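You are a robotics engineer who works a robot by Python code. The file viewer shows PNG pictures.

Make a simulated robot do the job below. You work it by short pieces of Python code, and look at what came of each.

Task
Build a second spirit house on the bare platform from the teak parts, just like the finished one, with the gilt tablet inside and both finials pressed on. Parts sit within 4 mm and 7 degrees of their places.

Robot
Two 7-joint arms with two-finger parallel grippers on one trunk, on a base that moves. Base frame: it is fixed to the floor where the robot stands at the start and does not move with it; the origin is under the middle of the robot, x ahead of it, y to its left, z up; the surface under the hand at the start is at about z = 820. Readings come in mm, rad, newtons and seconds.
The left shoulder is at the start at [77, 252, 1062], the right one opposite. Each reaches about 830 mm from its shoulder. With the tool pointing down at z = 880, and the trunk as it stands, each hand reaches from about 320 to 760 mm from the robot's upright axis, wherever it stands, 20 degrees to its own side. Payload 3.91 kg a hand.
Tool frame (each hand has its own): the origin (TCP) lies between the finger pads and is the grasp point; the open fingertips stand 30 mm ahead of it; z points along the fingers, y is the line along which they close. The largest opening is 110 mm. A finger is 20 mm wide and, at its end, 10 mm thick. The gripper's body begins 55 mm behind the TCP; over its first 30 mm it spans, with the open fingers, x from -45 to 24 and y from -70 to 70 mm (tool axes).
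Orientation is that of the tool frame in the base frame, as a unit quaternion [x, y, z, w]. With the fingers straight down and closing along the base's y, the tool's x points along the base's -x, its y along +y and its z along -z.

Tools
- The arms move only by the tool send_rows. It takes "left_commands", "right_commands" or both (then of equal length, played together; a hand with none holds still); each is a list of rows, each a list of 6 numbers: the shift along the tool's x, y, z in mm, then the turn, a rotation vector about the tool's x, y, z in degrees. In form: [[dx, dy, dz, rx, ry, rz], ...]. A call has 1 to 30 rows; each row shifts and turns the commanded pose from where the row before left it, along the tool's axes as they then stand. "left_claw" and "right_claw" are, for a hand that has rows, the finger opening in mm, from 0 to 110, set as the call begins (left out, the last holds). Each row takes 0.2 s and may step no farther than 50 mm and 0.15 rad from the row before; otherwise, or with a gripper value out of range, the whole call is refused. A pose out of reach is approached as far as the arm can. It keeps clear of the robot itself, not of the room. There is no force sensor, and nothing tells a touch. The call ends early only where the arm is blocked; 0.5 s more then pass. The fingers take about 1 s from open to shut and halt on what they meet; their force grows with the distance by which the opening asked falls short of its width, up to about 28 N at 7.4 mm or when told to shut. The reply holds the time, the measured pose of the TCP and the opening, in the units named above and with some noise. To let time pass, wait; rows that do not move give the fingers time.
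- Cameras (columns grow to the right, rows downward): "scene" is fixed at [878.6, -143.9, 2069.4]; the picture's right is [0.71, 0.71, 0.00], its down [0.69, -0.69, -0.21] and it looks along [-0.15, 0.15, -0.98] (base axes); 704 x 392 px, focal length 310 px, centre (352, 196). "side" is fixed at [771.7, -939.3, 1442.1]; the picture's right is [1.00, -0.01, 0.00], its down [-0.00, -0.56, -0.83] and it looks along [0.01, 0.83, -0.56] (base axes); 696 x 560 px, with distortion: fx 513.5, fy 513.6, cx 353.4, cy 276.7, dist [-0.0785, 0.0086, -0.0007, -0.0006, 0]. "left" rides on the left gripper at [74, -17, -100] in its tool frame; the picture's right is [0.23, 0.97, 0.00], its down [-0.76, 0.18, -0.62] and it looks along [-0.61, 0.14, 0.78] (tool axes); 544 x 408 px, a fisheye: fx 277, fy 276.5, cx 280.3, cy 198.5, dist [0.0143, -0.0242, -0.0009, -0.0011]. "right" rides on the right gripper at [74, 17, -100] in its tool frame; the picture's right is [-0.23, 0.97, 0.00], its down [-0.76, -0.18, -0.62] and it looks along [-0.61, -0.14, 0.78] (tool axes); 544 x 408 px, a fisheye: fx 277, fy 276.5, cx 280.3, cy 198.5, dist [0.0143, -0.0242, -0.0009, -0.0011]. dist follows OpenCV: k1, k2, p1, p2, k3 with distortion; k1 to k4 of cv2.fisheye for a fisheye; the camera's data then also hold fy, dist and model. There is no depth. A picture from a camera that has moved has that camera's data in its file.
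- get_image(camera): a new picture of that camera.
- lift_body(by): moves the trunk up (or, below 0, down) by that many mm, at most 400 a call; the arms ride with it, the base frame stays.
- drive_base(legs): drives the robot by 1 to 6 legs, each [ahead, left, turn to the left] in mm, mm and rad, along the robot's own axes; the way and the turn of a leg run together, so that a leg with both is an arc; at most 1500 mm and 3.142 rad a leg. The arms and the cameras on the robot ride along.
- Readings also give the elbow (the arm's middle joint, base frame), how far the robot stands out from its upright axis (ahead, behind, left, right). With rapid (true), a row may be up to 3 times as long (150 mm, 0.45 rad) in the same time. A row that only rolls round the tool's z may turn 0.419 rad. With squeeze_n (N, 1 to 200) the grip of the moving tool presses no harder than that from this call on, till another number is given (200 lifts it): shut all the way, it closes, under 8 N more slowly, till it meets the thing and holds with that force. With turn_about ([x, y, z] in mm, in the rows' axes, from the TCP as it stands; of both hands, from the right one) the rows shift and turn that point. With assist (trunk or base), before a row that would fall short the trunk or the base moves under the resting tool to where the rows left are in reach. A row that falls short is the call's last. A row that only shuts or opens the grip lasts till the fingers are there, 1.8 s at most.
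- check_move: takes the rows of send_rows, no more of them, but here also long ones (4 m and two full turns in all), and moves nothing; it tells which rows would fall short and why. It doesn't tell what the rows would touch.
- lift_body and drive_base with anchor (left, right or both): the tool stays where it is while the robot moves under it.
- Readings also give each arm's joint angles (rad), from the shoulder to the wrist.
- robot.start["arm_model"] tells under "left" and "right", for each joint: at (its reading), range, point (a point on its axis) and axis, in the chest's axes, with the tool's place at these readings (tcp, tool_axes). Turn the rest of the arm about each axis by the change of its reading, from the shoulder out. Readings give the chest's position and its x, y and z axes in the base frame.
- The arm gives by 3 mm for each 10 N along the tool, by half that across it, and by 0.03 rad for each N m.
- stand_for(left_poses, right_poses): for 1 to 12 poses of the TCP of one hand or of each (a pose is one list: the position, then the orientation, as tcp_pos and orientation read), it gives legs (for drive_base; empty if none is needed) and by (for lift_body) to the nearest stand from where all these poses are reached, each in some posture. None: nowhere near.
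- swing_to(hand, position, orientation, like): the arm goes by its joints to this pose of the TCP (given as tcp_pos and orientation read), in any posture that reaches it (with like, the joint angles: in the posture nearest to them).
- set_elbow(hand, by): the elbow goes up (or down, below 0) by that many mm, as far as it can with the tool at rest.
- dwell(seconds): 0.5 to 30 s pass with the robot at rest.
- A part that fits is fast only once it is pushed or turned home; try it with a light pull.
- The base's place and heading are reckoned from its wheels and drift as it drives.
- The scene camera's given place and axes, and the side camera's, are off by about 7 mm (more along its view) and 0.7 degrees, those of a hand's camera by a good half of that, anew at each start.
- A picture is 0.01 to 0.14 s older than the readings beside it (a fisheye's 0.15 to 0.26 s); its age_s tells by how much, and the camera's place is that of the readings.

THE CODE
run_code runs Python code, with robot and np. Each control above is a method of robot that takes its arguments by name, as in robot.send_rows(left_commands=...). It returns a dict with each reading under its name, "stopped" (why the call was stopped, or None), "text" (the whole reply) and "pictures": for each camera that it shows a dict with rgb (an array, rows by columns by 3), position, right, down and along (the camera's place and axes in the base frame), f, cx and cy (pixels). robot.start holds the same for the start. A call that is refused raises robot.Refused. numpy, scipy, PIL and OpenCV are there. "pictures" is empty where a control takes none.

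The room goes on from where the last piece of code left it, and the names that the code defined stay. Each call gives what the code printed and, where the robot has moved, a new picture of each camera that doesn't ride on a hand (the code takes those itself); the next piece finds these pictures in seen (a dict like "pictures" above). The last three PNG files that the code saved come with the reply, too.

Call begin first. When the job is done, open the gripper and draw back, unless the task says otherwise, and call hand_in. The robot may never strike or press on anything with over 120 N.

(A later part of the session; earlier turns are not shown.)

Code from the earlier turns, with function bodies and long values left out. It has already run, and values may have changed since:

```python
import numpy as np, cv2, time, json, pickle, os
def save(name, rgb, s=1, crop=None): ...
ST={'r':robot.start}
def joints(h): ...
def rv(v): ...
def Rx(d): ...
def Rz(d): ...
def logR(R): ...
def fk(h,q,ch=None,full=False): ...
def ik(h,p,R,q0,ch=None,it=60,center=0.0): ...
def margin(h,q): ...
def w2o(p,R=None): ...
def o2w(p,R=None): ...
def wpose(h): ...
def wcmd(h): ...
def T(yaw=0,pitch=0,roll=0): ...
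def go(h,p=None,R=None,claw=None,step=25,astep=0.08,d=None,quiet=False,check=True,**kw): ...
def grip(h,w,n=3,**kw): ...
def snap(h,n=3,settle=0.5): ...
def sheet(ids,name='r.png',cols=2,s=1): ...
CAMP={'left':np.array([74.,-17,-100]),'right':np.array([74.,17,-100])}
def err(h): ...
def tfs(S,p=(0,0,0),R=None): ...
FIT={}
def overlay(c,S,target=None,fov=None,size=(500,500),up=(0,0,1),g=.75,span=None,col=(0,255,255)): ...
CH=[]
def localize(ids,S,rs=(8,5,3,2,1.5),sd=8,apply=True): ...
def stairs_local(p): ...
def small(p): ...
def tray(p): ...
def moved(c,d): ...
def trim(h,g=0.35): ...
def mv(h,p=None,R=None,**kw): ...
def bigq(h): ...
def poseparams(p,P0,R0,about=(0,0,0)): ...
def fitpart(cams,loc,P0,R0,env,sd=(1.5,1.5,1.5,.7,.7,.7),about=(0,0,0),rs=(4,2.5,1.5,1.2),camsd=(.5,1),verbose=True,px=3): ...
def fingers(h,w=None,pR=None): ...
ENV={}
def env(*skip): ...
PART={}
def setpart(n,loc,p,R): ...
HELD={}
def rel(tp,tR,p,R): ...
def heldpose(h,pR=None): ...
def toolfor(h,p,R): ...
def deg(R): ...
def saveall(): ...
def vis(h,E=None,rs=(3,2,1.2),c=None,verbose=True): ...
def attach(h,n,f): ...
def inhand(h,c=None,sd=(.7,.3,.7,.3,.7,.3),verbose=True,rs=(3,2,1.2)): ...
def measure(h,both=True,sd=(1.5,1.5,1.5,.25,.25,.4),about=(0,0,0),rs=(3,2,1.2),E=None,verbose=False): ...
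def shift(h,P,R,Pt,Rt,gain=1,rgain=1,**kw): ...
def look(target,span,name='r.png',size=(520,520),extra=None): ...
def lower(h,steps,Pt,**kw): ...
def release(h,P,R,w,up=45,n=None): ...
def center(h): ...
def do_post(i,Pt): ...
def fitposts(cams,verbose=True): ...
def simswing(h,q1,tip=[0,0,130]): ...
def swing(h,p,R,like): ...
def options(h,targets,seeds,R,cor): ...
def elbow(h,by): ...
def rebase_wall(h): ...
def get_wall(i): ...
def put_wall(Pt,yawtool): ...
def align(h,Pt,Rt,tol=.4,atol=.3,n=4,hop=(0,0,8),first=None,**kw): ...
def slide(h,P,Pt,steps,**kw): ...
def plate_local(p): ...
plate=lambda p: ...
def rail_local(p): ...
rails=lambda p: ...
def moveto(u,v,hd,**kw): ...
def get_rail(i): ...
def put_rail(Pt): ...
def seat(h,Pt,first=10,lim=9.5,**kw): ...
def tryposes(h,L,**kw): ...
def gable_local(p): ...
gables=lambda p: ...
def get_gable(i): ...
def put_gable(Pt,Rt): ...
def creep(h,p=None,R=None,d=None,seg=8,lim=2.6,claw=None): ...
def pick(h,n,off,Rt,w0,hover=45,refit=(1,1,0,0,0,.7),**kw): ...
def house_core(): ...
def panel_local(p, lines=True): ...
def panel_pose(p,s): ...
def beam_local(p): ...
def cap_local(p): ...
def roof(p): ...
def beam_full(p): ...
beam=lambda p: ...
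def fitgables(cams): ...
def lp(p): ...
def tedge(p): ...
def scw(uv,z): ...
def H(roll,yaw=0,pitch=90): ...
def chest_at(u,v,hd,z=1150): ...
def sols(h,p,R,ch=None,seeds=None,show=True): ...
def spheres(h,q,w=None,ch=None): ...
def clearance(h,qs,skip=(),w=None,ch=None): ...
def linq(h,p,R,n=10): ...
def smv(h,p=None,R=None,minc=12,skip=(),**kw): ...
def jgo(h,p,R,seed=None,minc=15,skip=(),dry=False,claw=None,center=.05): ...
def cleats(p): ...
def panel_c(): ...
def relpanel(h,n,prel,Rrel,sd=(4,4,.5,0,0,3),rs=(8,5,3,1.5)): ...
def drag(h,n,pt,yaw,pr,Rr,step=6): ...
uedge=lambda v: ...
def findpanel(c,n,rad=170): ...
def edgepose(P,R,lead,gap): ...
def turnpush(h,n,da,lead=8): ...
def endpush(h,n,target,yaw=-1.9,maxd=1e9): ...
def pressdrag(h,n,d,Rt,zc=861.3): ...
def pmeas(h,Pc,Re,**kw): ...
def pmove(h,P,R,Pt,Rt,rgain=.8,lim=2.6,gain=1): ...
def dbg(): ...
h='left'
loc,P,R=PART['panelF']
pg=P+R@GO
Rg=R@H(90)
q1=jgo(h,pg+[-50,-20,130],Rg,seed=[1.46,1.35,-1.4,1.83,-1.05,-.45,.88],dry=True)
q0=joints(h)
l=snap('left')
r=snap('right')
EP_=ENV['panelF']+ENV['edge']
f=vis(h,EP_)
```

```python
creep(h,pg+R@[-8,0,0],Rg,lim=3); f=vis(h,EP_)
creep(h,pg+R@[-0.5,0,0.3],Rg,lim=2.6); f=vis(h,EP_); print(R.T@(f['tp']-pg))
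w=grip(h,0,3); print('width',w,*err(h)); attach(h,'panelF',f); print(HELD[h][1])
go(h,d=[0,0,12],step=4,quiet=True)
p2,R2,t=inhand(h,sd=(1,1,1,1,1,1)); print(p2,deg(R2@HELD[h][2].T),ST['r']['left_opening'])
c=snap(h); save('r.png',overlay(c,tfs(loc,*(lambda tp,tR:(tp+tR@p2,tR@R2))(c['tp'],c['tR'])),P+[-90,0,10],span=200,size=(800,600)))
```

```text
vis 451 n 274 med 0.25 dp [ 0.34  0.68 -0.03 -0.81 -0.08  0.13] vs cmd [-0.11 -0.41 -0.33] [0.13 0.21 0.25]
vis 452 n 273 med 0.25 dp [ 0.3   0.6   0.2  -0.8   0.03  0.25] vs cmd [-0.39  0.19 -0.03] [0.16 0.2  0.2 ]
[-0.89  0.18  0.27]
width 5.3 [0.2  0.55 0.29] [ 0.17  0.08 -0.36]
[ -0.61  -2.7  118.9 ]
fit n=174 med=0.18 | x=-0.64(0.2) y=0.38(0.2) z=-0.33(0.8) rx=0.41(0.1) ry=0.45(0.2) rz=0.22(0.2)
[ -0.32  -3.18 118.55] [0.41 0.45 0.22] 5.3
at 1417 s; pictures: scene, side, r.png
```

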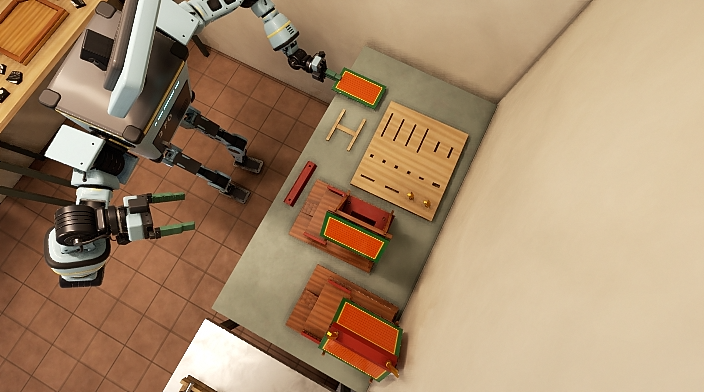

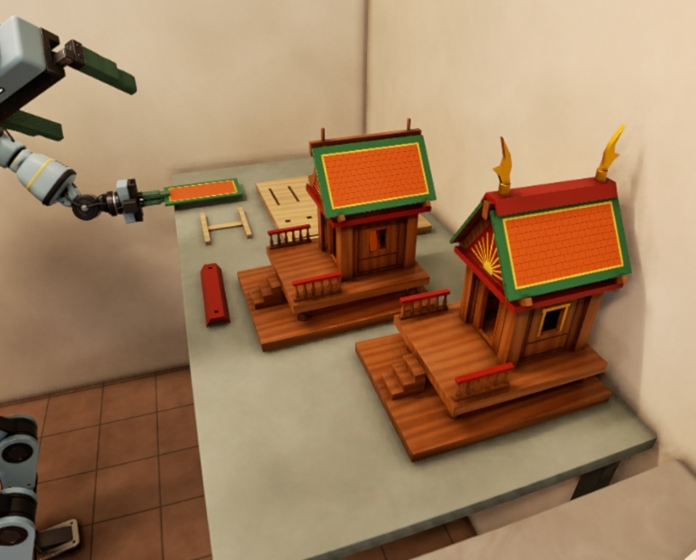

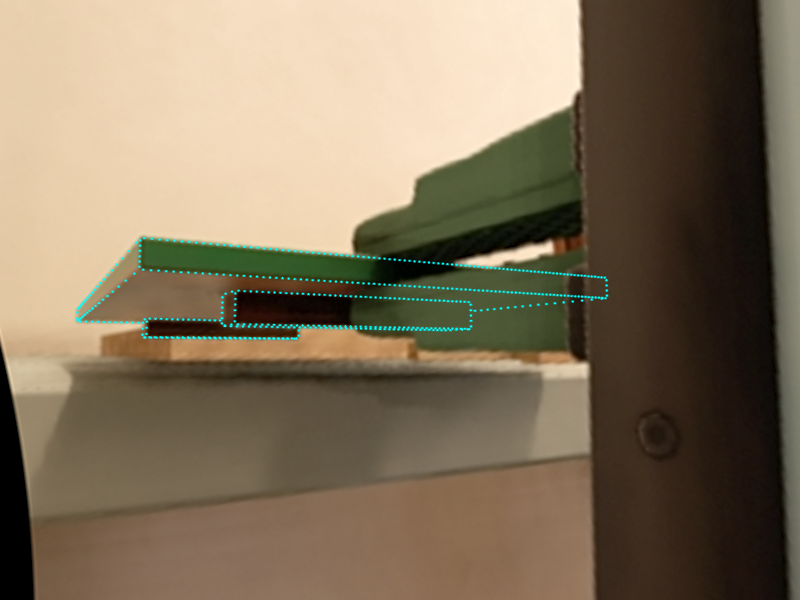

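```python
HELD[h]=(HELD[h][0],p2,R2)
smv(h,np.array([-385,560,960.]),Rg,minc=-20,step=12); bigq(h)
tg=np.array([-371,250,1215.]); qs=linq(h,tg,Rz(5)@H(90),8)
for x in qs: print(x,margin(h,x).min().round(2),o2w(fk(h,x,full=True)[2][3]))
print(clearance(h,qs))
ch=chest_at(-655,-20,0)
for p_,R_ in (([-90,-60,1255.],T(65,25)),([-80,-40,1250.],T(60,20)),([-70,-30,1245.],T(70,15)),([-100,-70,1250.],T(55,35))):
    q,e1,e2=ik('right',*w2o(p_,R_),joints('right'),ch,center=.05)
    print('  ',q,'%.1f m %.2f'%(e1,margin('right',q).min()),'cam',np.array(p_)+R_@CAMP['right'])
```

```text
l [-385.76  561.4   958.3 ] q [ 1.42  1.45 -1.51  1.92 -1.07 -0.63  0.9 ] clear ('table', (16, 'tip'))
l q [ 1.42  1.45 -1.51  1.92 -1.07 -0.63  0.9 ] elbow [-832.15  658.47 1107.7 ]
[ 1.47  1.44 -1.49  2.06 -0.8  -0.67  0.61] 0.45 [-824.46  659.88 1109.28]
[ 1.54  1.4  -1.46  2.18 -0.56 -0.76  0.37] 0.33 [-811.08  658.04 1108.56]
[ 1.61  1.33 -1.44  2.27 -0.37 -0.89  0.18] 0.24 [-788.18  653.45 1106.31]
[ 1.69  1.23 -1.41  2.34 -0.21 -1.04  0.04] 0.18 [-755.69  644.17 1104.81]
[ 1.77  1.11 -1.38  2.37 -0.09 -1.2  -0.06] 0.14 [-715.59  627.98 1106.68]
[ 1.84  0.96 -1.35  2.37  0.   -1.37 -0.13] 0.14 [-672.11  603.46 1114.07]
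[ 1.92  0.81 -1.32  2.34  0.08 -1.52 -0.17] 0.17 [-630.6   570.96 1127.72]
[ 2.    0.65 -1.3   2.28  0.14 -1.64 -0.21] 0.24 [-595.51  532.49 1146.75]
[('wallL', (58, 'elbow')), ('table', (128, 'body')), ('rest', (148, 'held'))]
   [ 2.39  0.28 -1.24  1.16  1.82 -1.66 -0.12] 0.0 m 0.34 cam [-151.61 -151.9  1314.36]
   [ 2.43  0.17 -1.3   1.02  1.8  -1.71 -0.08] 0.0 m 0.30 cam [-146.59 -121.34 1318.66]
   [ 2.49  0.04 -1.43  0.77  1.9  -1.76 -0.38] 0.0 m 0.25 cam [-119.27 -115.67 1322.44]
   [ 2.26  0.4  -1.07  1.45  1.63 -1.57  0.16] 0.0 m 0.44 cam [-181.59 -156.89 1289.47]
at 1419 s; pictures: scene, side
```

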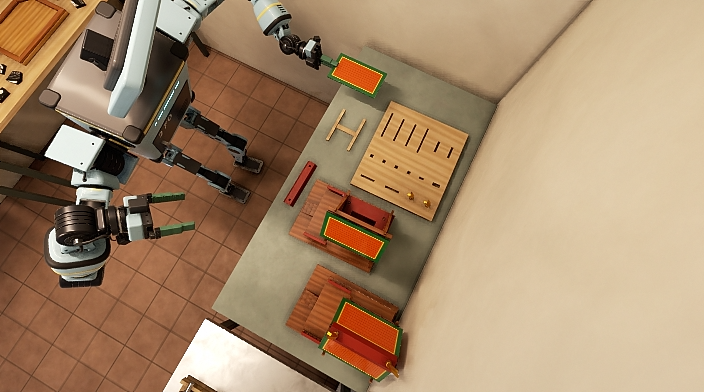

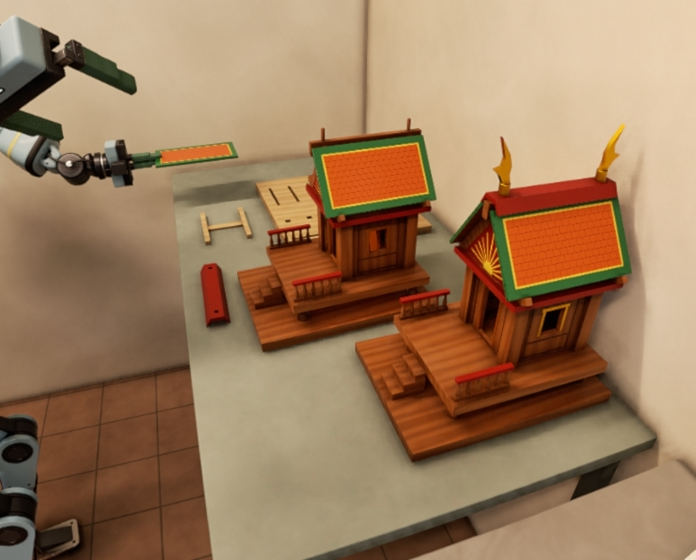

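```python
smv(h,np.array([-371,260,1215.]),Rz(5)@H(90),step=15,minc=30); bigq(h)
moveto(-655,-20,0)
print(wpose('left')[0],wpose('right')[0])
smv('right',np.array([-130,-150,1270.]),T(60,35),minc=30)
l=snap('left'); r=snap('right'); p=localize([l['id'],r['id']],env())
save('c.png',np.hstack([l['rgb'],r['rgb']])); look([0,0,1100],330)
```

```text
l [-372.19  259.79 1212.7 ] q [ 2.02  0.7  -1.34  2.29  0.15 -1.6  -0.17] clear ('wallL', (58, 'elbow'))
l q [ 2.02  0.7  -1.34  2.29  0.15 -1.6  -0.17] elbow [-604.86  542.24 1154.8 ]
drive None [189.7, -282.7, 0.336] chest [231.7, -268.4, 1155.7]
base [-658.94  -19.86   -0.34]
[-113.81  116.69 1213.6 ] [-208.98 -329.42 1298.3 ]
r [-130.36 -149.36 1269.7 ] q [ 2.2   0.55 -0.91  1.54  1.71 -1.71  0.04] clear ('ridge', (125, 'tip'))
fit n=2201 med=0.20 | u=-0.45(0.4) v=-2.89(0.3) yaw=-0.28(0.0) z=-0.73(0.3)
at 1432 s; pictures: scene, side, c.png, r.png
```

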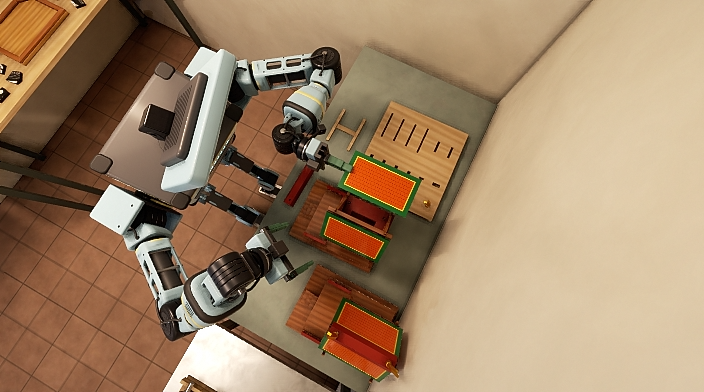

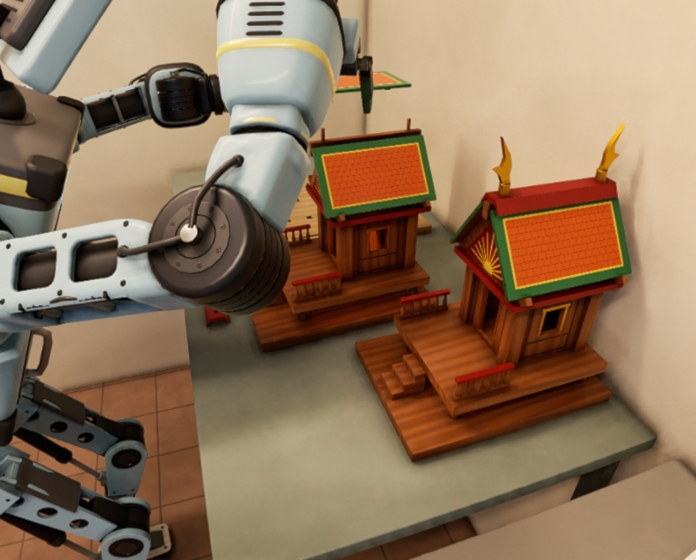

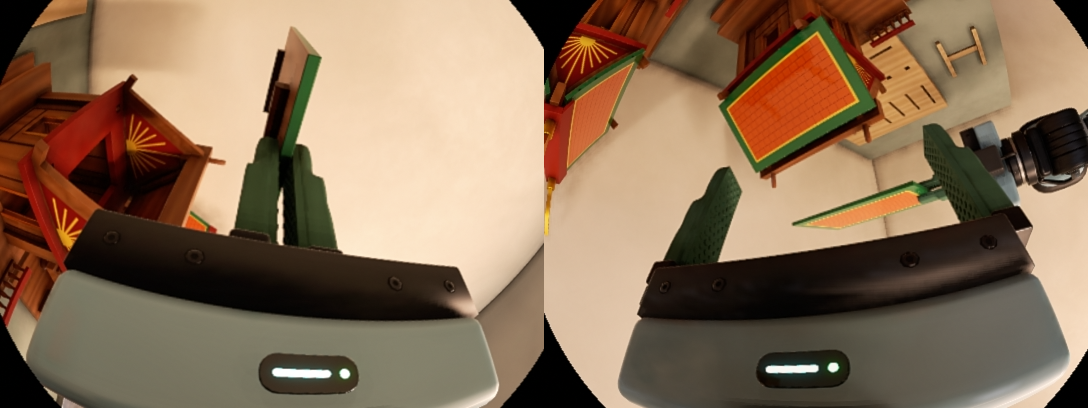

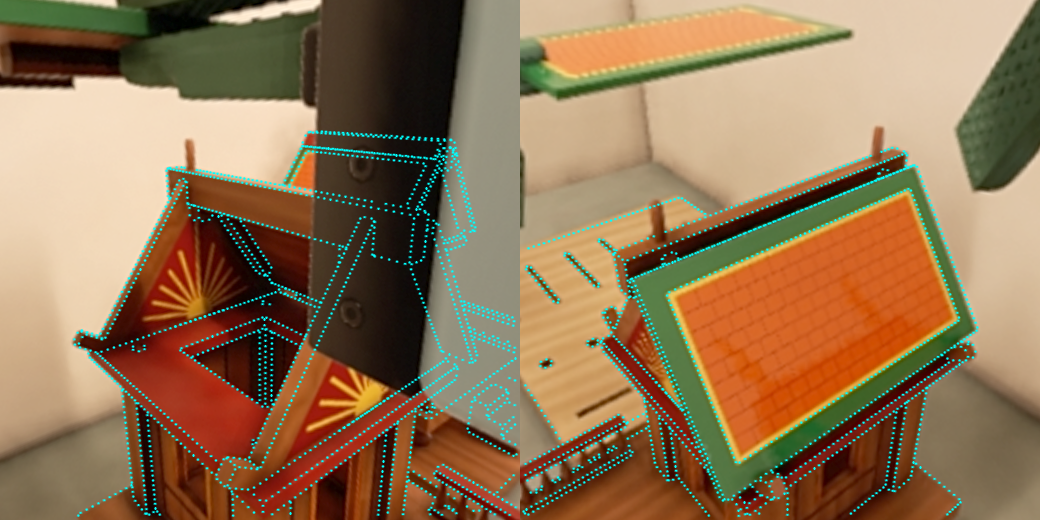

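```python
h='left'; ReL=Rx(-54.64); PcL=np.array([-0.17,44.33+.4,1090.75])
SF=np.array([[1,0,0],-ReL[:,1],ReL[:,2]]).T; print(SF)
def pmeasL(**kw):
    P,R=measure(h,sd=(2,2,2,.7,.7,.7),**kw); e=SF.T@(P-PcL); a=SF.T@deg(R@ReL.T)
    print('pic',FIT['cams'][0]['id'],'x,s,n',e,'rot',a,'med %.2f n %d'%(FIT['med'],FIT['n']),'err',*err(h)); dbg(); return P,R,e,a
tp,tR=toolfor(h,PcL+SF@[0,5,55],ReL)
qs=linq(h,tp,tR,6)
for x in qs:
    p_,R_=heldpose(h,o2w(*fk(h,x))); print(x,margin(h,x).min().round(2),(p_+R_@[0,60,0])[1:],(p_+R_@[0,-60,0])[1:])
print(clearance(h,qs,skip=('roof','eaves','ridge')))
p0,R0=wcmd(h); Rm=R0@rv(.5*logR(R0.T@tR))
mv(h,(p0+tp)/2,Rm,step=10,astep=.05)
p2,R2,t=inhand(h,sd=(2,.5,2,1,1,2)); print(p2-HELD[h][1],deg(R2@HELD[h][2].T))
assert np.abs(deg(R2@HELD[h][2].T)).max()<2.5
mv(h,tp,tR,step=10,astep=.05)
smv('right',np.array([-95,-70,1255.]),T(65,25),minc=30)
P,R,e,a=pmeasL(); bigq(h)
look([0,40,1110],300,size=(650,650))
```

```text
[[ 1.    0.    0.  ]
 [ 0.   -0.58  0.82]
 [ 0.    0.82  0.58]]
[ 1.97  0.68 -1.31  2.3   0.1  -1.62 -0.04] 0.21 [ 171.91 1187.43] [  53.48 1206.74]
[ 1.9   0.66 -1.29  2.3   0.04 -1.63  0.1 ] 0.21 [ 164.35 1164.03] [  50.45 1201.79]
[ 1.83  0.64 -1.27  2.31 -0.02 -1.64  0.23] 0.21 [ 155.41 1141.16] [  48.89 1196.41]
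[ 1.76  0.61 -1.25  2.3  -0.08 -1.64  0.37] 0.21 [ 145.18 1119.03] [  48.71 1190.39]
[ 1.69  0.59 -1.23  2.3  -0.14 -1.64  0.5 ] 0.21 [ 133.8  1097.83] [  49.79 1183.51]
[ 1.62  0.56 -1.21  2.29 -0.21 -1.64  0.63] 0.22 [ 121.42 1077.73] [  51.97 1175.59]
[('house', (55, 'held')), ('deck', (94, 'cam')), ('rest', (131, 'elbow'))]
fit n=175 med=0.23 | x=0.10(0.3) y=-0.02(0.2) z=-0.99(1.1) rx=0.12(0.1) ry=-0.00(0.2) rz=0.01(0.2)
[ 0.09 -0.27 -0.99] [ 0.12 -0.    0.01]
r [ -95.67  -69.59 1254.8 ] q [ 2.27  0.27 -1.02  1.22  1.65 -1.78 -0.09] clear ('ridge', (65, 'tip'))
pic 458 x,s,n [ 0.26  4.85 53.98] rot [ 0.25 -0.26 -0.06] med 0.25 n 2328 err [ 0.41  0.7  -0.83] [ 0.18 -0.   -0.14]
  tool(vis) [-117.69   89.14 1126.99] tool(est) [-118.13   90.3  1126.47] cmd [-118.54   89.61 1127.31] rel [ -0.02  -3.36 117.79] sd [0.34 0.18 0.19 0.11 0.12 0.1 ]
l q [ 1.6   0.56 -1.21  2.29 -0.22 -1.62  0.63] elbow [-320.55  384.06 1033.5 ]
at 1440 s; pictures: scene, side, r.png
```

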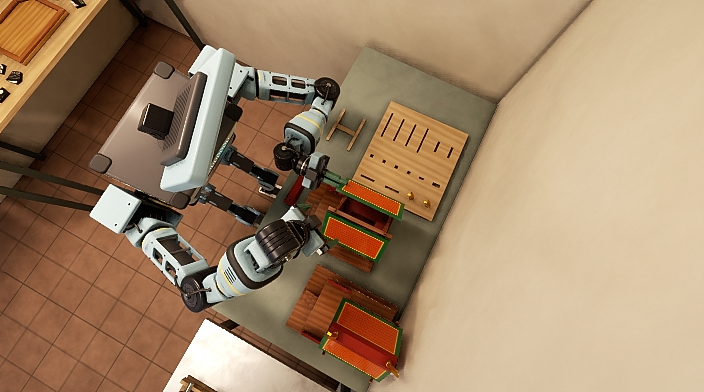

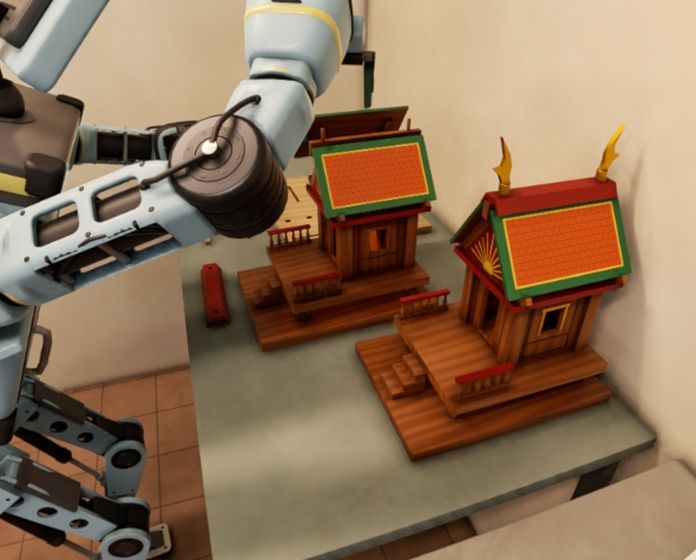

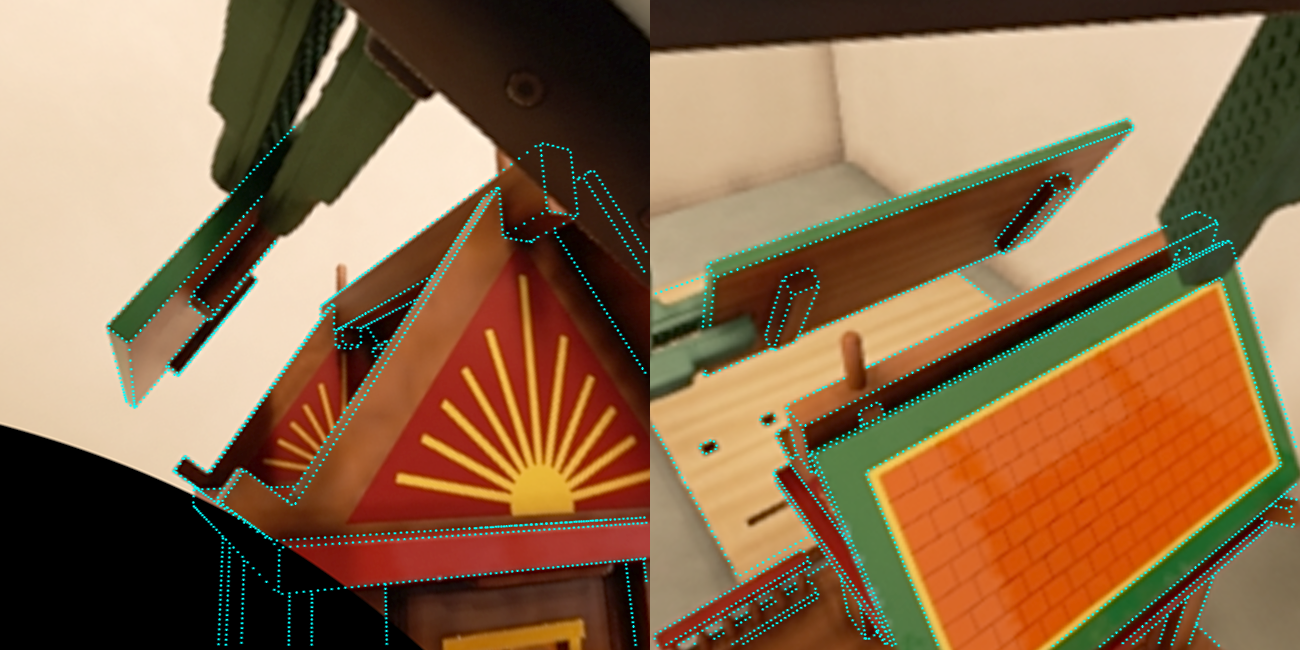

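```python
HELD[h]=(HELD[h][0],)+rel(FIT['cams'][0]['tp'],FIT['cams'][0]['tR'],P,R)
print(clearance(h,linq(h,*toolfor(h,PcL,ReL)),skip=('roof','eaves','ridge','house')))
pmove(h,P,R,PcL+SF@[0,2.8,24],ReL)
P,R,e,a=pmeasL()
assert abs(e[0])<1.5 and 1<e[1]<5
pmove(h,P,R,PcL+SF@[0,2.5,11],ReL,rgain=.4)
P,R,e,a=pmeasL()
look([0,40,1110],280,size=(650,650))
```

```text
[('deck', (60, 'cam')), ('other', (98, 'held')), ('rest', (107, 'elbow'))]
pic 460 x,s,n [-0.96  3.67 24.37] rot [-0.19  0.19  0.2 ] med 0.29 n 2318 err [ 0.37 -0.82  0.27] [-0.02  0.02  0.16]
  tool(vis) [-118.26   64.58 1108.98] tool(est) [-118.45   65.11 1108.38] cmd [-118.82   65.93 1108.11] rel [  0.12  -3.32 117.1 ] sd [0.43 0.18 0.24 0.13 0.14 0.11]
pic 462 x,s,n [ 0.49  1.66 10.81] rot [-0.31  0.08  0.32] med 0.22 n 1998 err [ 0.23 -0.29  0.58] [-0.1   0.07  0.31]
  tool(vis) [-117.06   54.57 1099.73] tool(est) [-117.62   55.64 1099.95] cmd [-117.85   55.93 1099.37] rel [  0.35  -3.2  117.36] sd [0.6  0.34 0.41 0.15 0.21 0.19]
at 1447 s; pictures: scene, side, r.png
```

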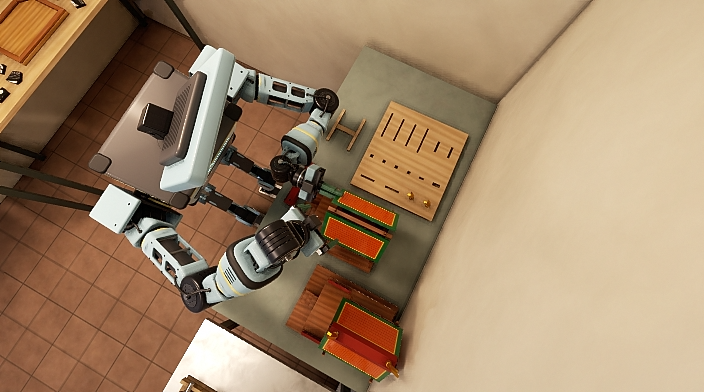

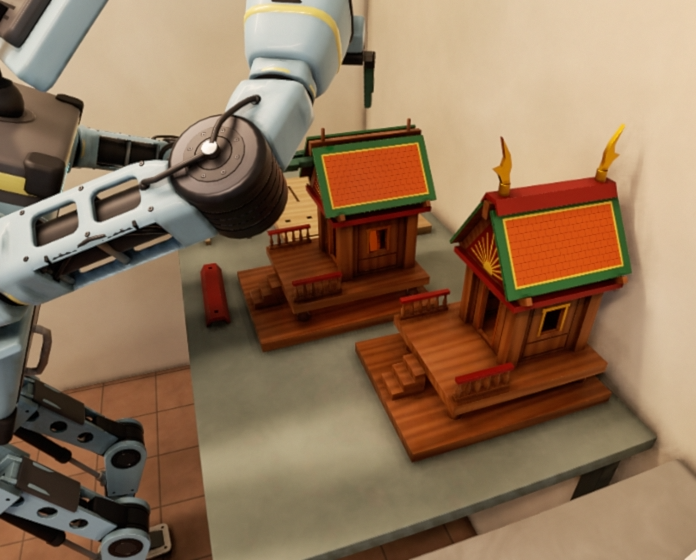

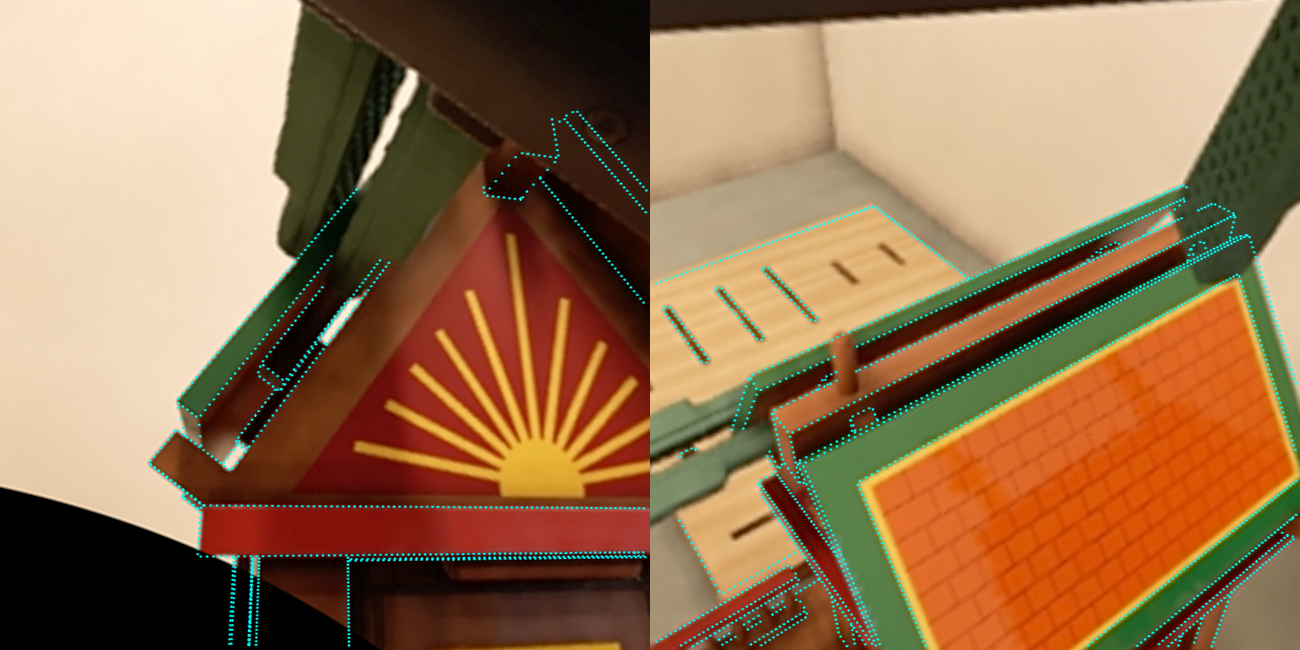

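```python
pmove(h,P,R,PcL+SF@[0,1.9,5],ReL,rgain=0,lim=2)
P,R,e,a=pmeasL()
look([0,40,1110],260,size=(650,650))
```

```text
pic 464 x,s,n [0.36 1.99 5.74] rot [-0.27  0.08  0.13] med 0.23 n 1958 err [0.52 0.45 0.55] [-0.03  0.05  0.32]
  tool(vis) [-117.42   50.4  1096.68] tool(est) [-117.82   51.51 1096.75] cmd [-118.34   51.06 1096.2 ] rel [  0.02  -3.13 117.6 ] sd [0.69 0.57 0.64 0.17 0.33 0.34]
at 1448 s; pictures: scene, side, r.png
```

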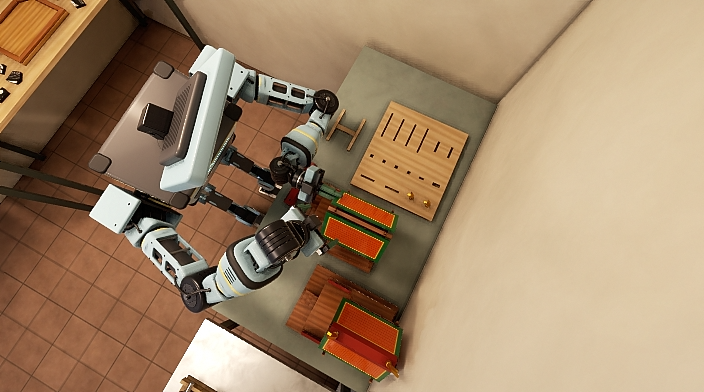

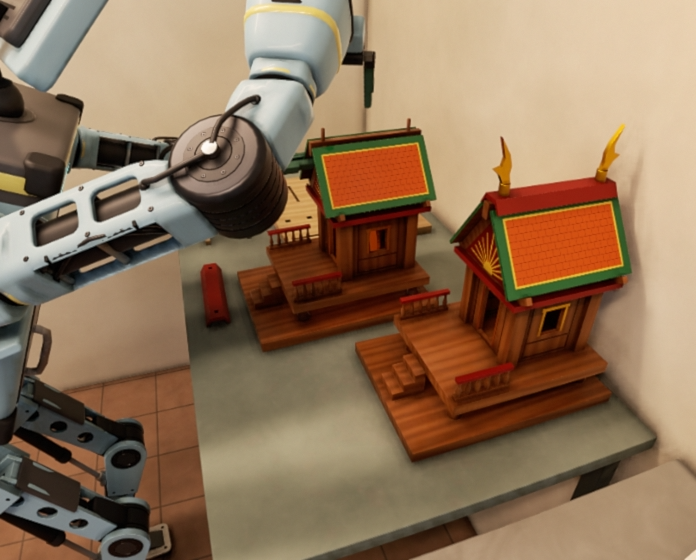

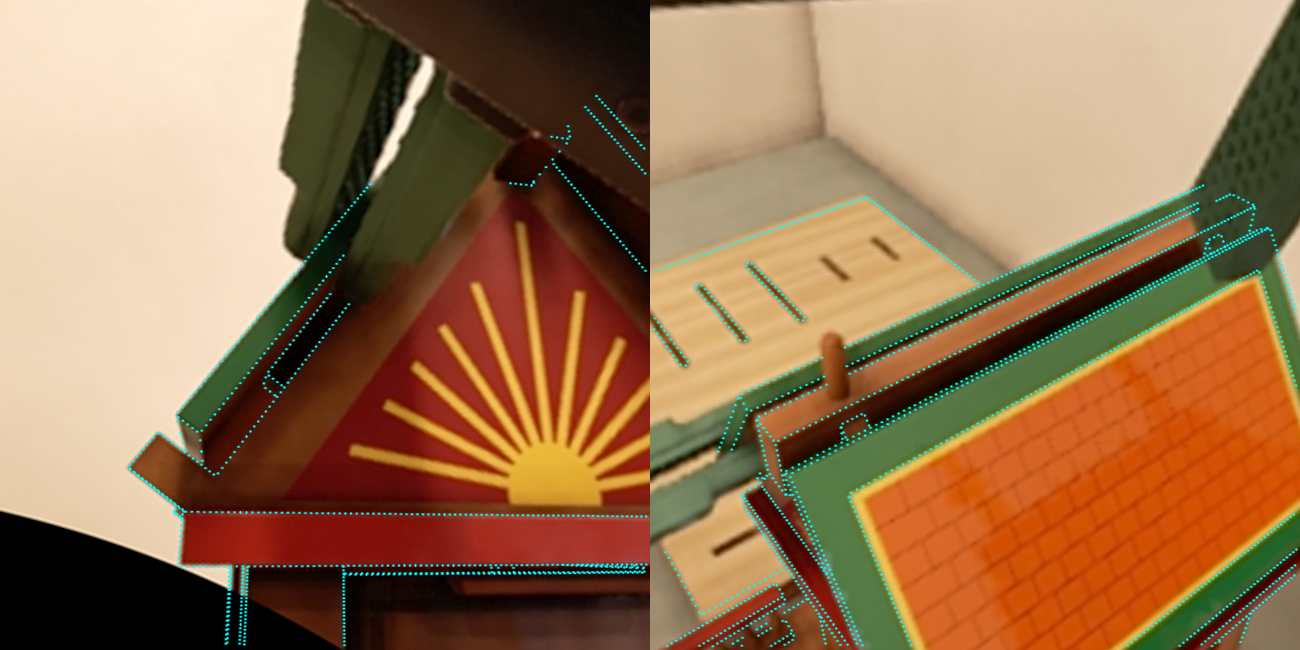

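```python
pmove(h,P,R,PcL+SF@[0,0.8,0.6],ReL,rgain=0,lim=2)
P,R,e,a=pmeasL()
look([0,40,1110],260,size=(650,650))
```

```text
pic 466 x,s,n [0.03 0.8  0.56] rot [-0.13  0.09  0.13] med 0.25 n 2151 err [ 0.5  -0.57  0.32] [-0.09  0.07  0.26]
  tool(vis) [-117.76   46.92 1092.8 ] tool(est) [-118.2    46.99 1092.58] cmd [-118.71   47.56 1092.26] rel [ -0.14  -3.12 117.61] sd [0.96 0.69 0.75 0.19 0.39 0.39]
at 1450 s; pictures: scene, side, r.png
```

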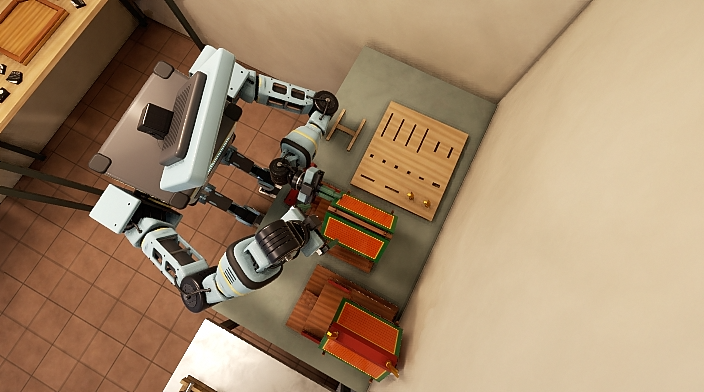

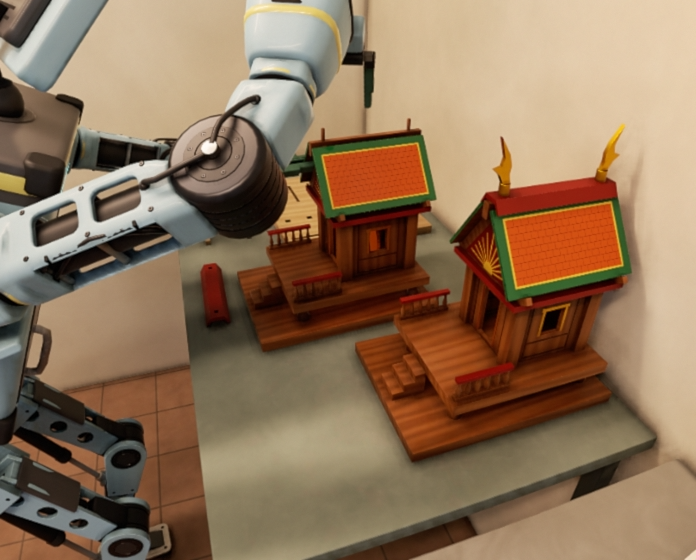

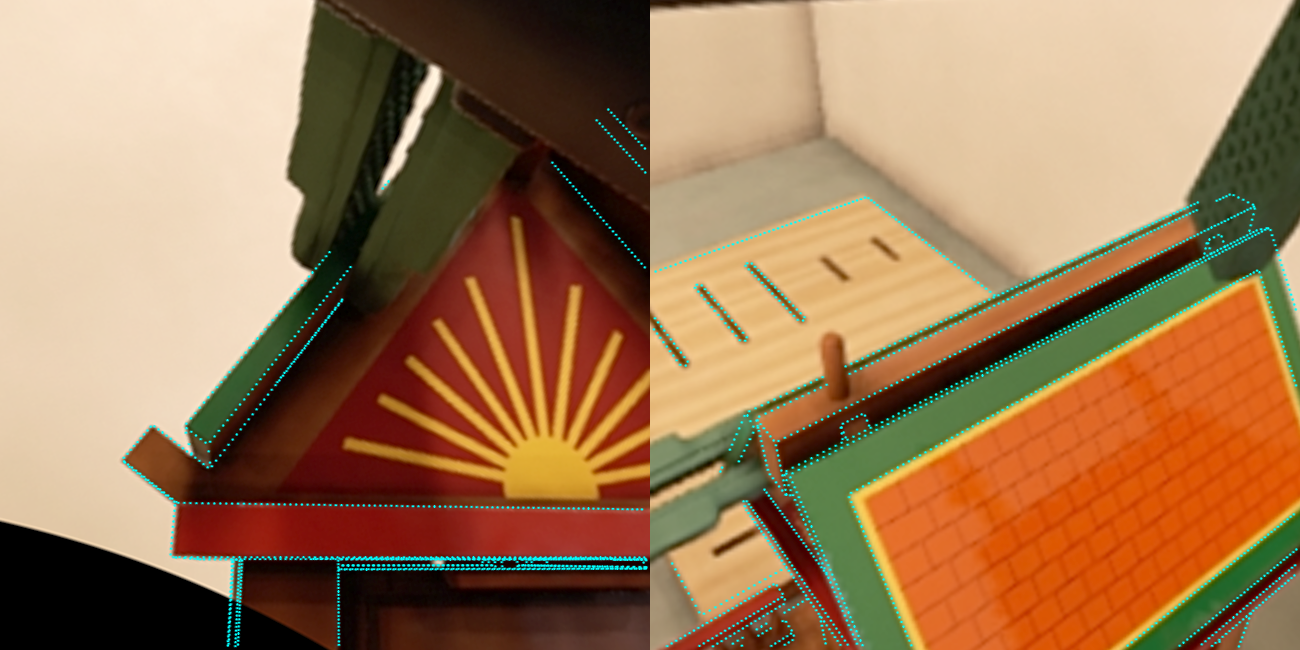

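```python
release(h,P,R,17,up=0)
creep(h,d=[-35,0,0],seg=12,lim=3)
go(h,d=[-30,15,0],step=10,quiet=True)
l=snap('left'); r=snap('right')
loc=PART['panelF'][0]
P,R=fitpart([l,r],loc,PcL,ReL,env('panelF'),sd=(2,2,2,.7,.7,.7),camsd=(.8,1.3),rs=(3,2,1.2))
print(SF.T@(P-PcL),SF.T@deg(R@ReL.T)); setpart('panelF',loc,P,R)
look([0,30,1100],280,size=(650,650)); saveall()
```

```text
fit n=2362 med=0.22 | x=-0.56(0.6) y=-0.48(0.7) z=0.22(0.8) rx=-0.14(0.2) ry=-0.18(0.4) rz=0.04(0.4)
[-0.56  0.45 -0.27] [-0.14  0.14 -0.12]
at 1457 s; pictures: scene, side, r.png
```

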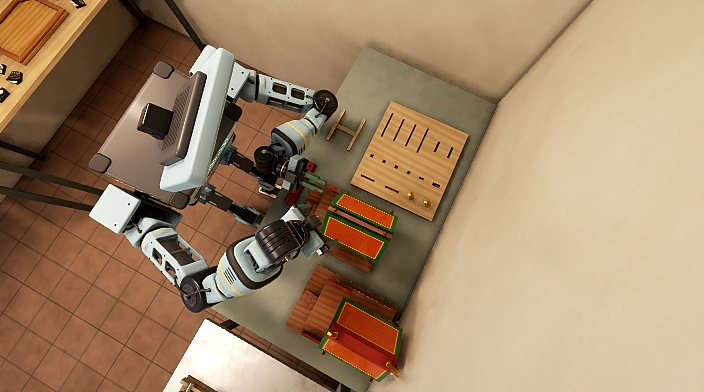

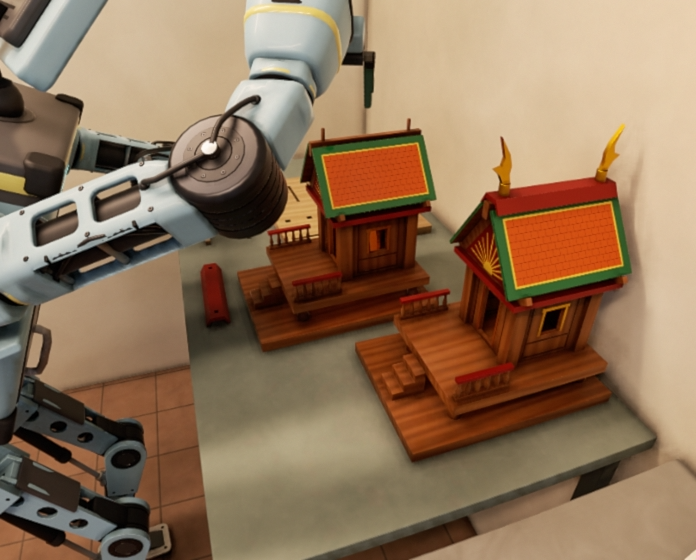

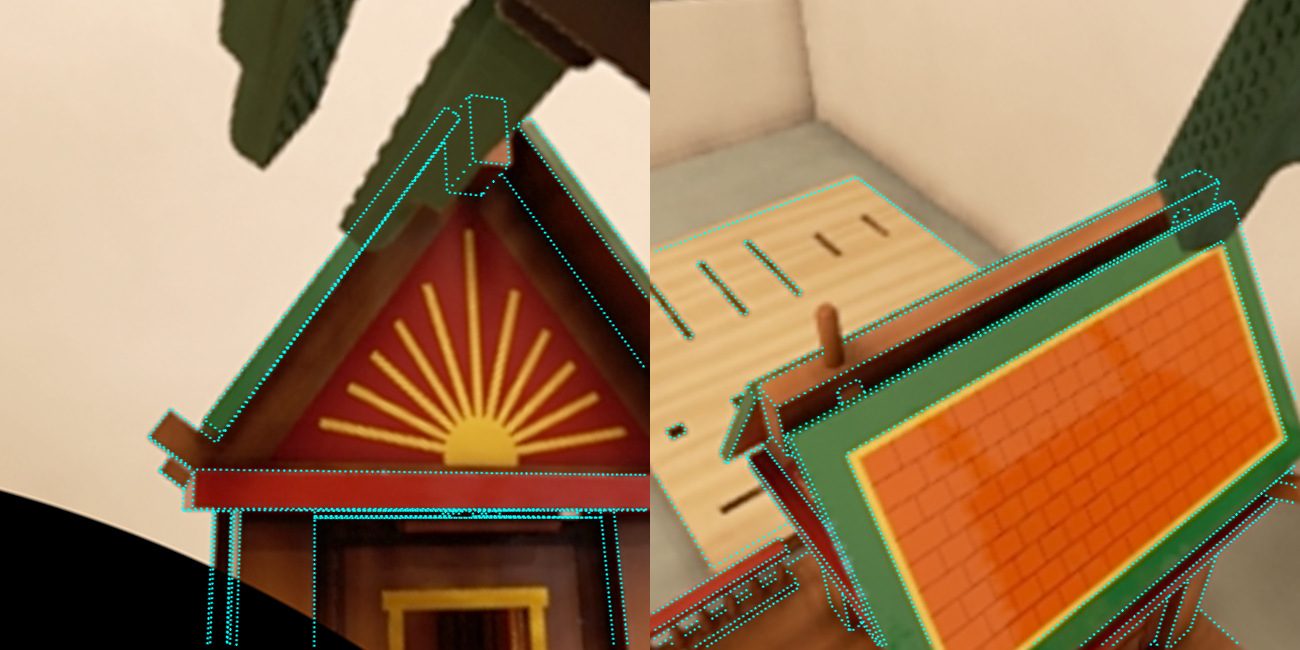

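```python
def show(h,p_,R_,ch,seed):
    q,e1,e2=ik(h,*w2o(np.array(p_,float),R_),seed,ch,center=.05,it=80)
    return q,'%s e%.0f m%.2f'%(q,e1,margin(h,q).min())
for hh,sg in (('left',1),('right',-1)):
  for z in (1150,1250):
    for st in ((-600,-100*sg,0),(-540,-100*sg,0),(-600,0,0),(-540,0,0)):
        ch=chest_at(*st,z=z)
        print(hh,z,st,'place',show(hh,[0,0,1168],T(0),ch,[2.2,.4,-1.2,1.3,1.7,-1.8,.7])[1],'| hover',show(hh,[0,0,1215],T(0),ch,[2.2,.4,-1.2,1.3,1.7,-1.8,.7])[1])
print([c[0] for c in CH])
```

```text
left 1150 (-600, -100, 0) place [ 2.43  0.18 -1.63  0.91  1.89 -1.82  0.76] e0 m0.18 | hover [ 2.53  0.1  -1.7   0.73  1.97 -1.89  0.66] e0 m0.12
left 1150 (-540, -100, 0) place [ 2.48  0.33 -1.62  1.29  1.96 -1.79  0.99] e0 m0.22 | hover [ 2.58  0.28 -1.66  1.16  2.04 -1.84  0.92] e0 m0.17
left 1150 (-600, 0, 0) place [ 2.4  -0.16 -1.56  0.52  1.8  -1.87  0.72] e0 m0.14 | hover [ 2.48 -0.35 -1.47  0.1   1.68 -1.98  0.49] e9 m0.03
left 1150 (-540, 0, 0) place [ 2.46  0.06 -1.58  1.05  1.95 -1.79  1.03] e0 m0.22 | hover [ 2.54 -0.   -1.59  0.9   2.   -1.87  0.96] e0 m0.14
left 1250 (-600, -100, 0) place [ 1.96  0.12 -1.61  0.78  1.72 -1.7   0.66] e0 m0.30 | hover [ 2.03  0.07 -1.62  0.66  1.77 -1.77  0.6 ] e0 m0.23
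left 1250 (-540, -100, 0) place [ 2.    0.31 -1.64  1.23  1.79 -1.66  0.92] e0 m0.35 | hover [ 2.09  0.28 -1.66  1.15  1.87 -1.71  0.88] e0 m0.30
left 1250 (-600, 0, 0) place [ 1.95 -0.25 -1.63  0.31  1.73 -1.71  0.57] e4 m0.15 | hover [ 1.99 -0.18 -1.45  0.45  1.59 -1.79  0.65] e14 m0.22
left 1250 (-540, 0, 0) place [ 1.99  0.03 -1.62  0.98  1.79 -1.67  0.95] e0 m0.34 | hover [ 2.07 -0.01 -1.62  0.89  1.85 -1.73  0.91] e0 m0.28
right 1150 (-600, 100, 0) place [ 2.43  0.18 -1.63  0.91  1.89 -1.82  0.76] e0 m0.18 | hover [ 2.53  0.1  -1.7   0.72  1.97 -1.89  0.66] e0 m0.12
right 1150 (-540, 100, 0) place [ 2.48  0.33 -1.62  1.29  1.96 -1.79  0.99] e0 m0.22 | hover [ 2.58  0.28 -1.66  1.16  2.04 -1.84  0.92] e0 m0.17
right 1150 (-600, 0, 0) place [ 2.4  -0.16 -1.56  0.52  1.8  -1.87  0.72] e0 m0.14 | hover [ 2.42 -0.21 -1.26  0.4   1.52 -1.99  0.66] e9 m0.02
right 1150 (-540, 0, 0) place [ 2.46  0.06 -1.58  1.05  1.95 -1.79  1.03] e0 m0.22 | hover [ 2.54 -0.   -1.59  0.9   2.   -1.87  0.96] e0 m0.14
right 1250 (-600, 100, 0) place [ 1.96  0.12 -1.61  0.78  1.72 -1.7   0.66] e0 m0.30 | hover [ 2.03  0.07 -1.62  0.65  1.77 -1.77  0.6 ] e0 m0.23
right 1250 (-540, 100, 0) place [ 2.    0.31 -1.64  1.22  1.79 -1.66  0.92] e0 m0.35 | hover [ 2.09  0.28 -1.66  1.15  1.87 -1.71  0.88] e0 m0.30
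right 1250 (-600, 0, 0) place [ 1.92 -0.26 -1.43  0.3   1.53 -1.75  0.56] e4 m0.14 | hover [ 1.99 -0.18 -1.45  0.45  1.59 -1.79  0.64] e14 m0.22
right 1250 (-540, 0, 0) place [ 1.99  0.03 -1.62  0.98  1.79 -1.67  0.95] e0 m0.34 | hover [ 2.07 -0.01 -1.62  0.88  1.85 -1.73  0.91] e0 m0.28
[array([  58.03,   -0.29, 1071.9 ]), array([  48.64,   -0.2 , 1128.1 ]), array([  29.79,   -0.2 , 1191.1 ]), array([  -8.29,   -0.08, 1255.  ]), array([  41.91,    0.24, 1152.  ])]
at 1457 s; pictures: none, as the robot has not moved
```

```python
smv('right',np.array([-190,-310,1298.]),T(50,55),minc=30); bigq('right')
moveto(-760,-90,0)
h='left'; print(wpose(h)[0]); bigq(h)
q1=jgo(h,np.array([-320,60,1020.]),T(-60,10),seed=[1.8,.5,-1.5,1.9,1.5,-1.5,0.],dry=True)
q0=joints(h)
for t in np.linspace(0,1,7):
    p_,R_,pts,_=fk(h,q0+(q1-q0)*t,full=True); p_,R_=o2w(p_,R_); print(p_,R_[:,2],o2w(pts[3]))
print(show(h,[-310,0,852],T(-90),None,q1)[1])
```

```text
r [-189.92 -309.31 1299.3 ] q [ 1.97  1.08 -0.59  1.86  1.86 -1.51  0.03] clear ('ridge', (78, 'tip'))
r q [ 1.97  1.08 -0.59  1.86  1.86 -1.51  0.03] elbow [-426.37 -558.45 1163.4 ]
drive None [121.5, -380.9, 0.331] chest [160.2, -367.1, 1157.4]
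base [-754.48  -90.37   -0.34]
[-284.07   -6.99 1092.2 ]
l q [ 1.52  0.46 -1.35  2.41 -0.41 -1.84  0.63] elbow [-419.79  284.36 1008.1 ]
plan [ 2.06  0.79 -1.43  2.1   1.63 -1.54  0.28] rows 44 clear [('deck', (64, 'tip')), ('eaves', (111, 'tip')), ('roof', (111, 'tip'))]
[-283.22   -7.32 1092.73] [1.   0.   0.01] [-418.06  283.72 1006.08]
[-261.67   -5.77 1058.09] [ 0.97 -0.03 -0.23] [-413.01  300.33 1033.82]
[-251.8     6.62 1027.13] [ 0.89 -0.03 -0.46] [-411.51  316.54 1061.56]
[-254.45   24.61 1004.68] [ 0.74 -0.01 -0.67] [-413.5   332.31 1088.83]
[-268.71   42.38  994.42] [ 0.55 -0.01 -0.84] [-418.86  347.6  1115.13]
[-291.88   55.02  998.95] [ 0.32 -0.05 -0.95] [-427.42  362.35 1140.02]
[-320.   60. 1020.] [ 0.09 -0.15 -0.98] [-438.93  376.53 1163.07]
[ 1.85  0.5  -1.69  1.86  1.37 -1.42 -0.18] e0 m0.58
at 1462 s; pictures: scene, side
```

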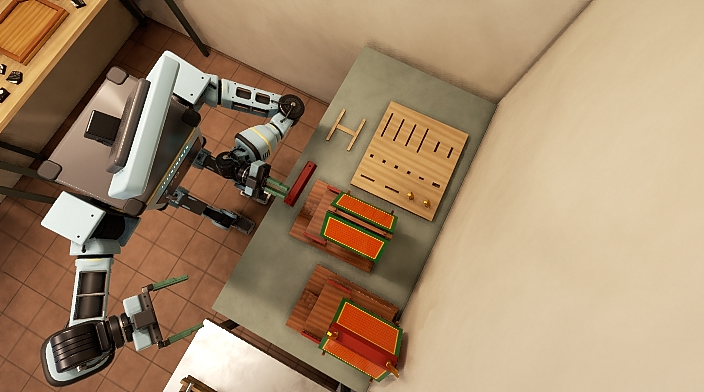

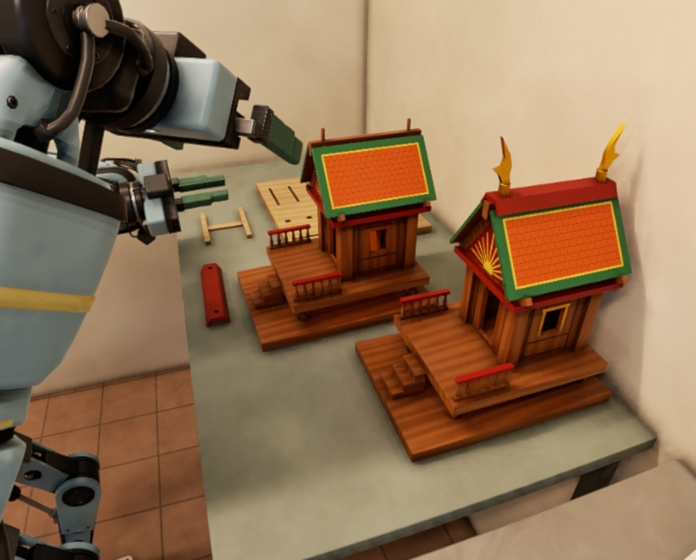

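```python
jgo(h,np.array([-320,60,1020.]),T(-60,10),seed=[1.8,.5,-1.5,1.9,1.5,-1.5,0.],claw=100,minc=40)
l=snap('left'); r=snap('right'); p=localize([l['id'],r['id']],env()); ids=[l['id']]
for p_,R_ in (([-310,10,930.],T(-90)),([-315,150,900.],T(-90,25)),([-320,170,880.],T(-88,45))):
    smv(h,np.array(p_),R_,minc=15); ids.append(snap(h)['id'])
print(ids); sheet(ids)
```

```text
plan [ 2.06  0.79 -1.43  2.1   1.63 -1.54  0.28] rows 44 clear [('deck', (64, 'tip')), ('eaves', (111, 'tip')), ('roof', (111, 'tip'))]
l [-320.44   59.79 1019.4 ] q [ 1.77  0.72 -1.09  2.1   1.52 -1.77  0.27] elbow [-431.28  358.63 1097.9 ]
fit n=1869 med=0.23 | u=0.31(0.4) v=0.98(0.4) yaw=-0.04(0.1) z=0.70(0.3)
l [-309.68    9.21  928.9 ] q [ 1.76  0.52 -1.33  1.93  1.39 -1.75 -0.21] clear ('base', (55, 'tip'))
l [-315.23  149.71  900.6 ] q [ 1.49  1.1  -1.13  2.02  1.62 -1.3  -0.74] clear ('base', (31, 'tip'))
l [-320.31  170.03  880.3 ] q [ 1.26  1.23 -1.04  1.92  1.98 -1.03 -1.14] clear ('base', (30, 'tip'))
[470, 472, 473, 474]
at 1480 s; pictures: scene, side, r.png
```

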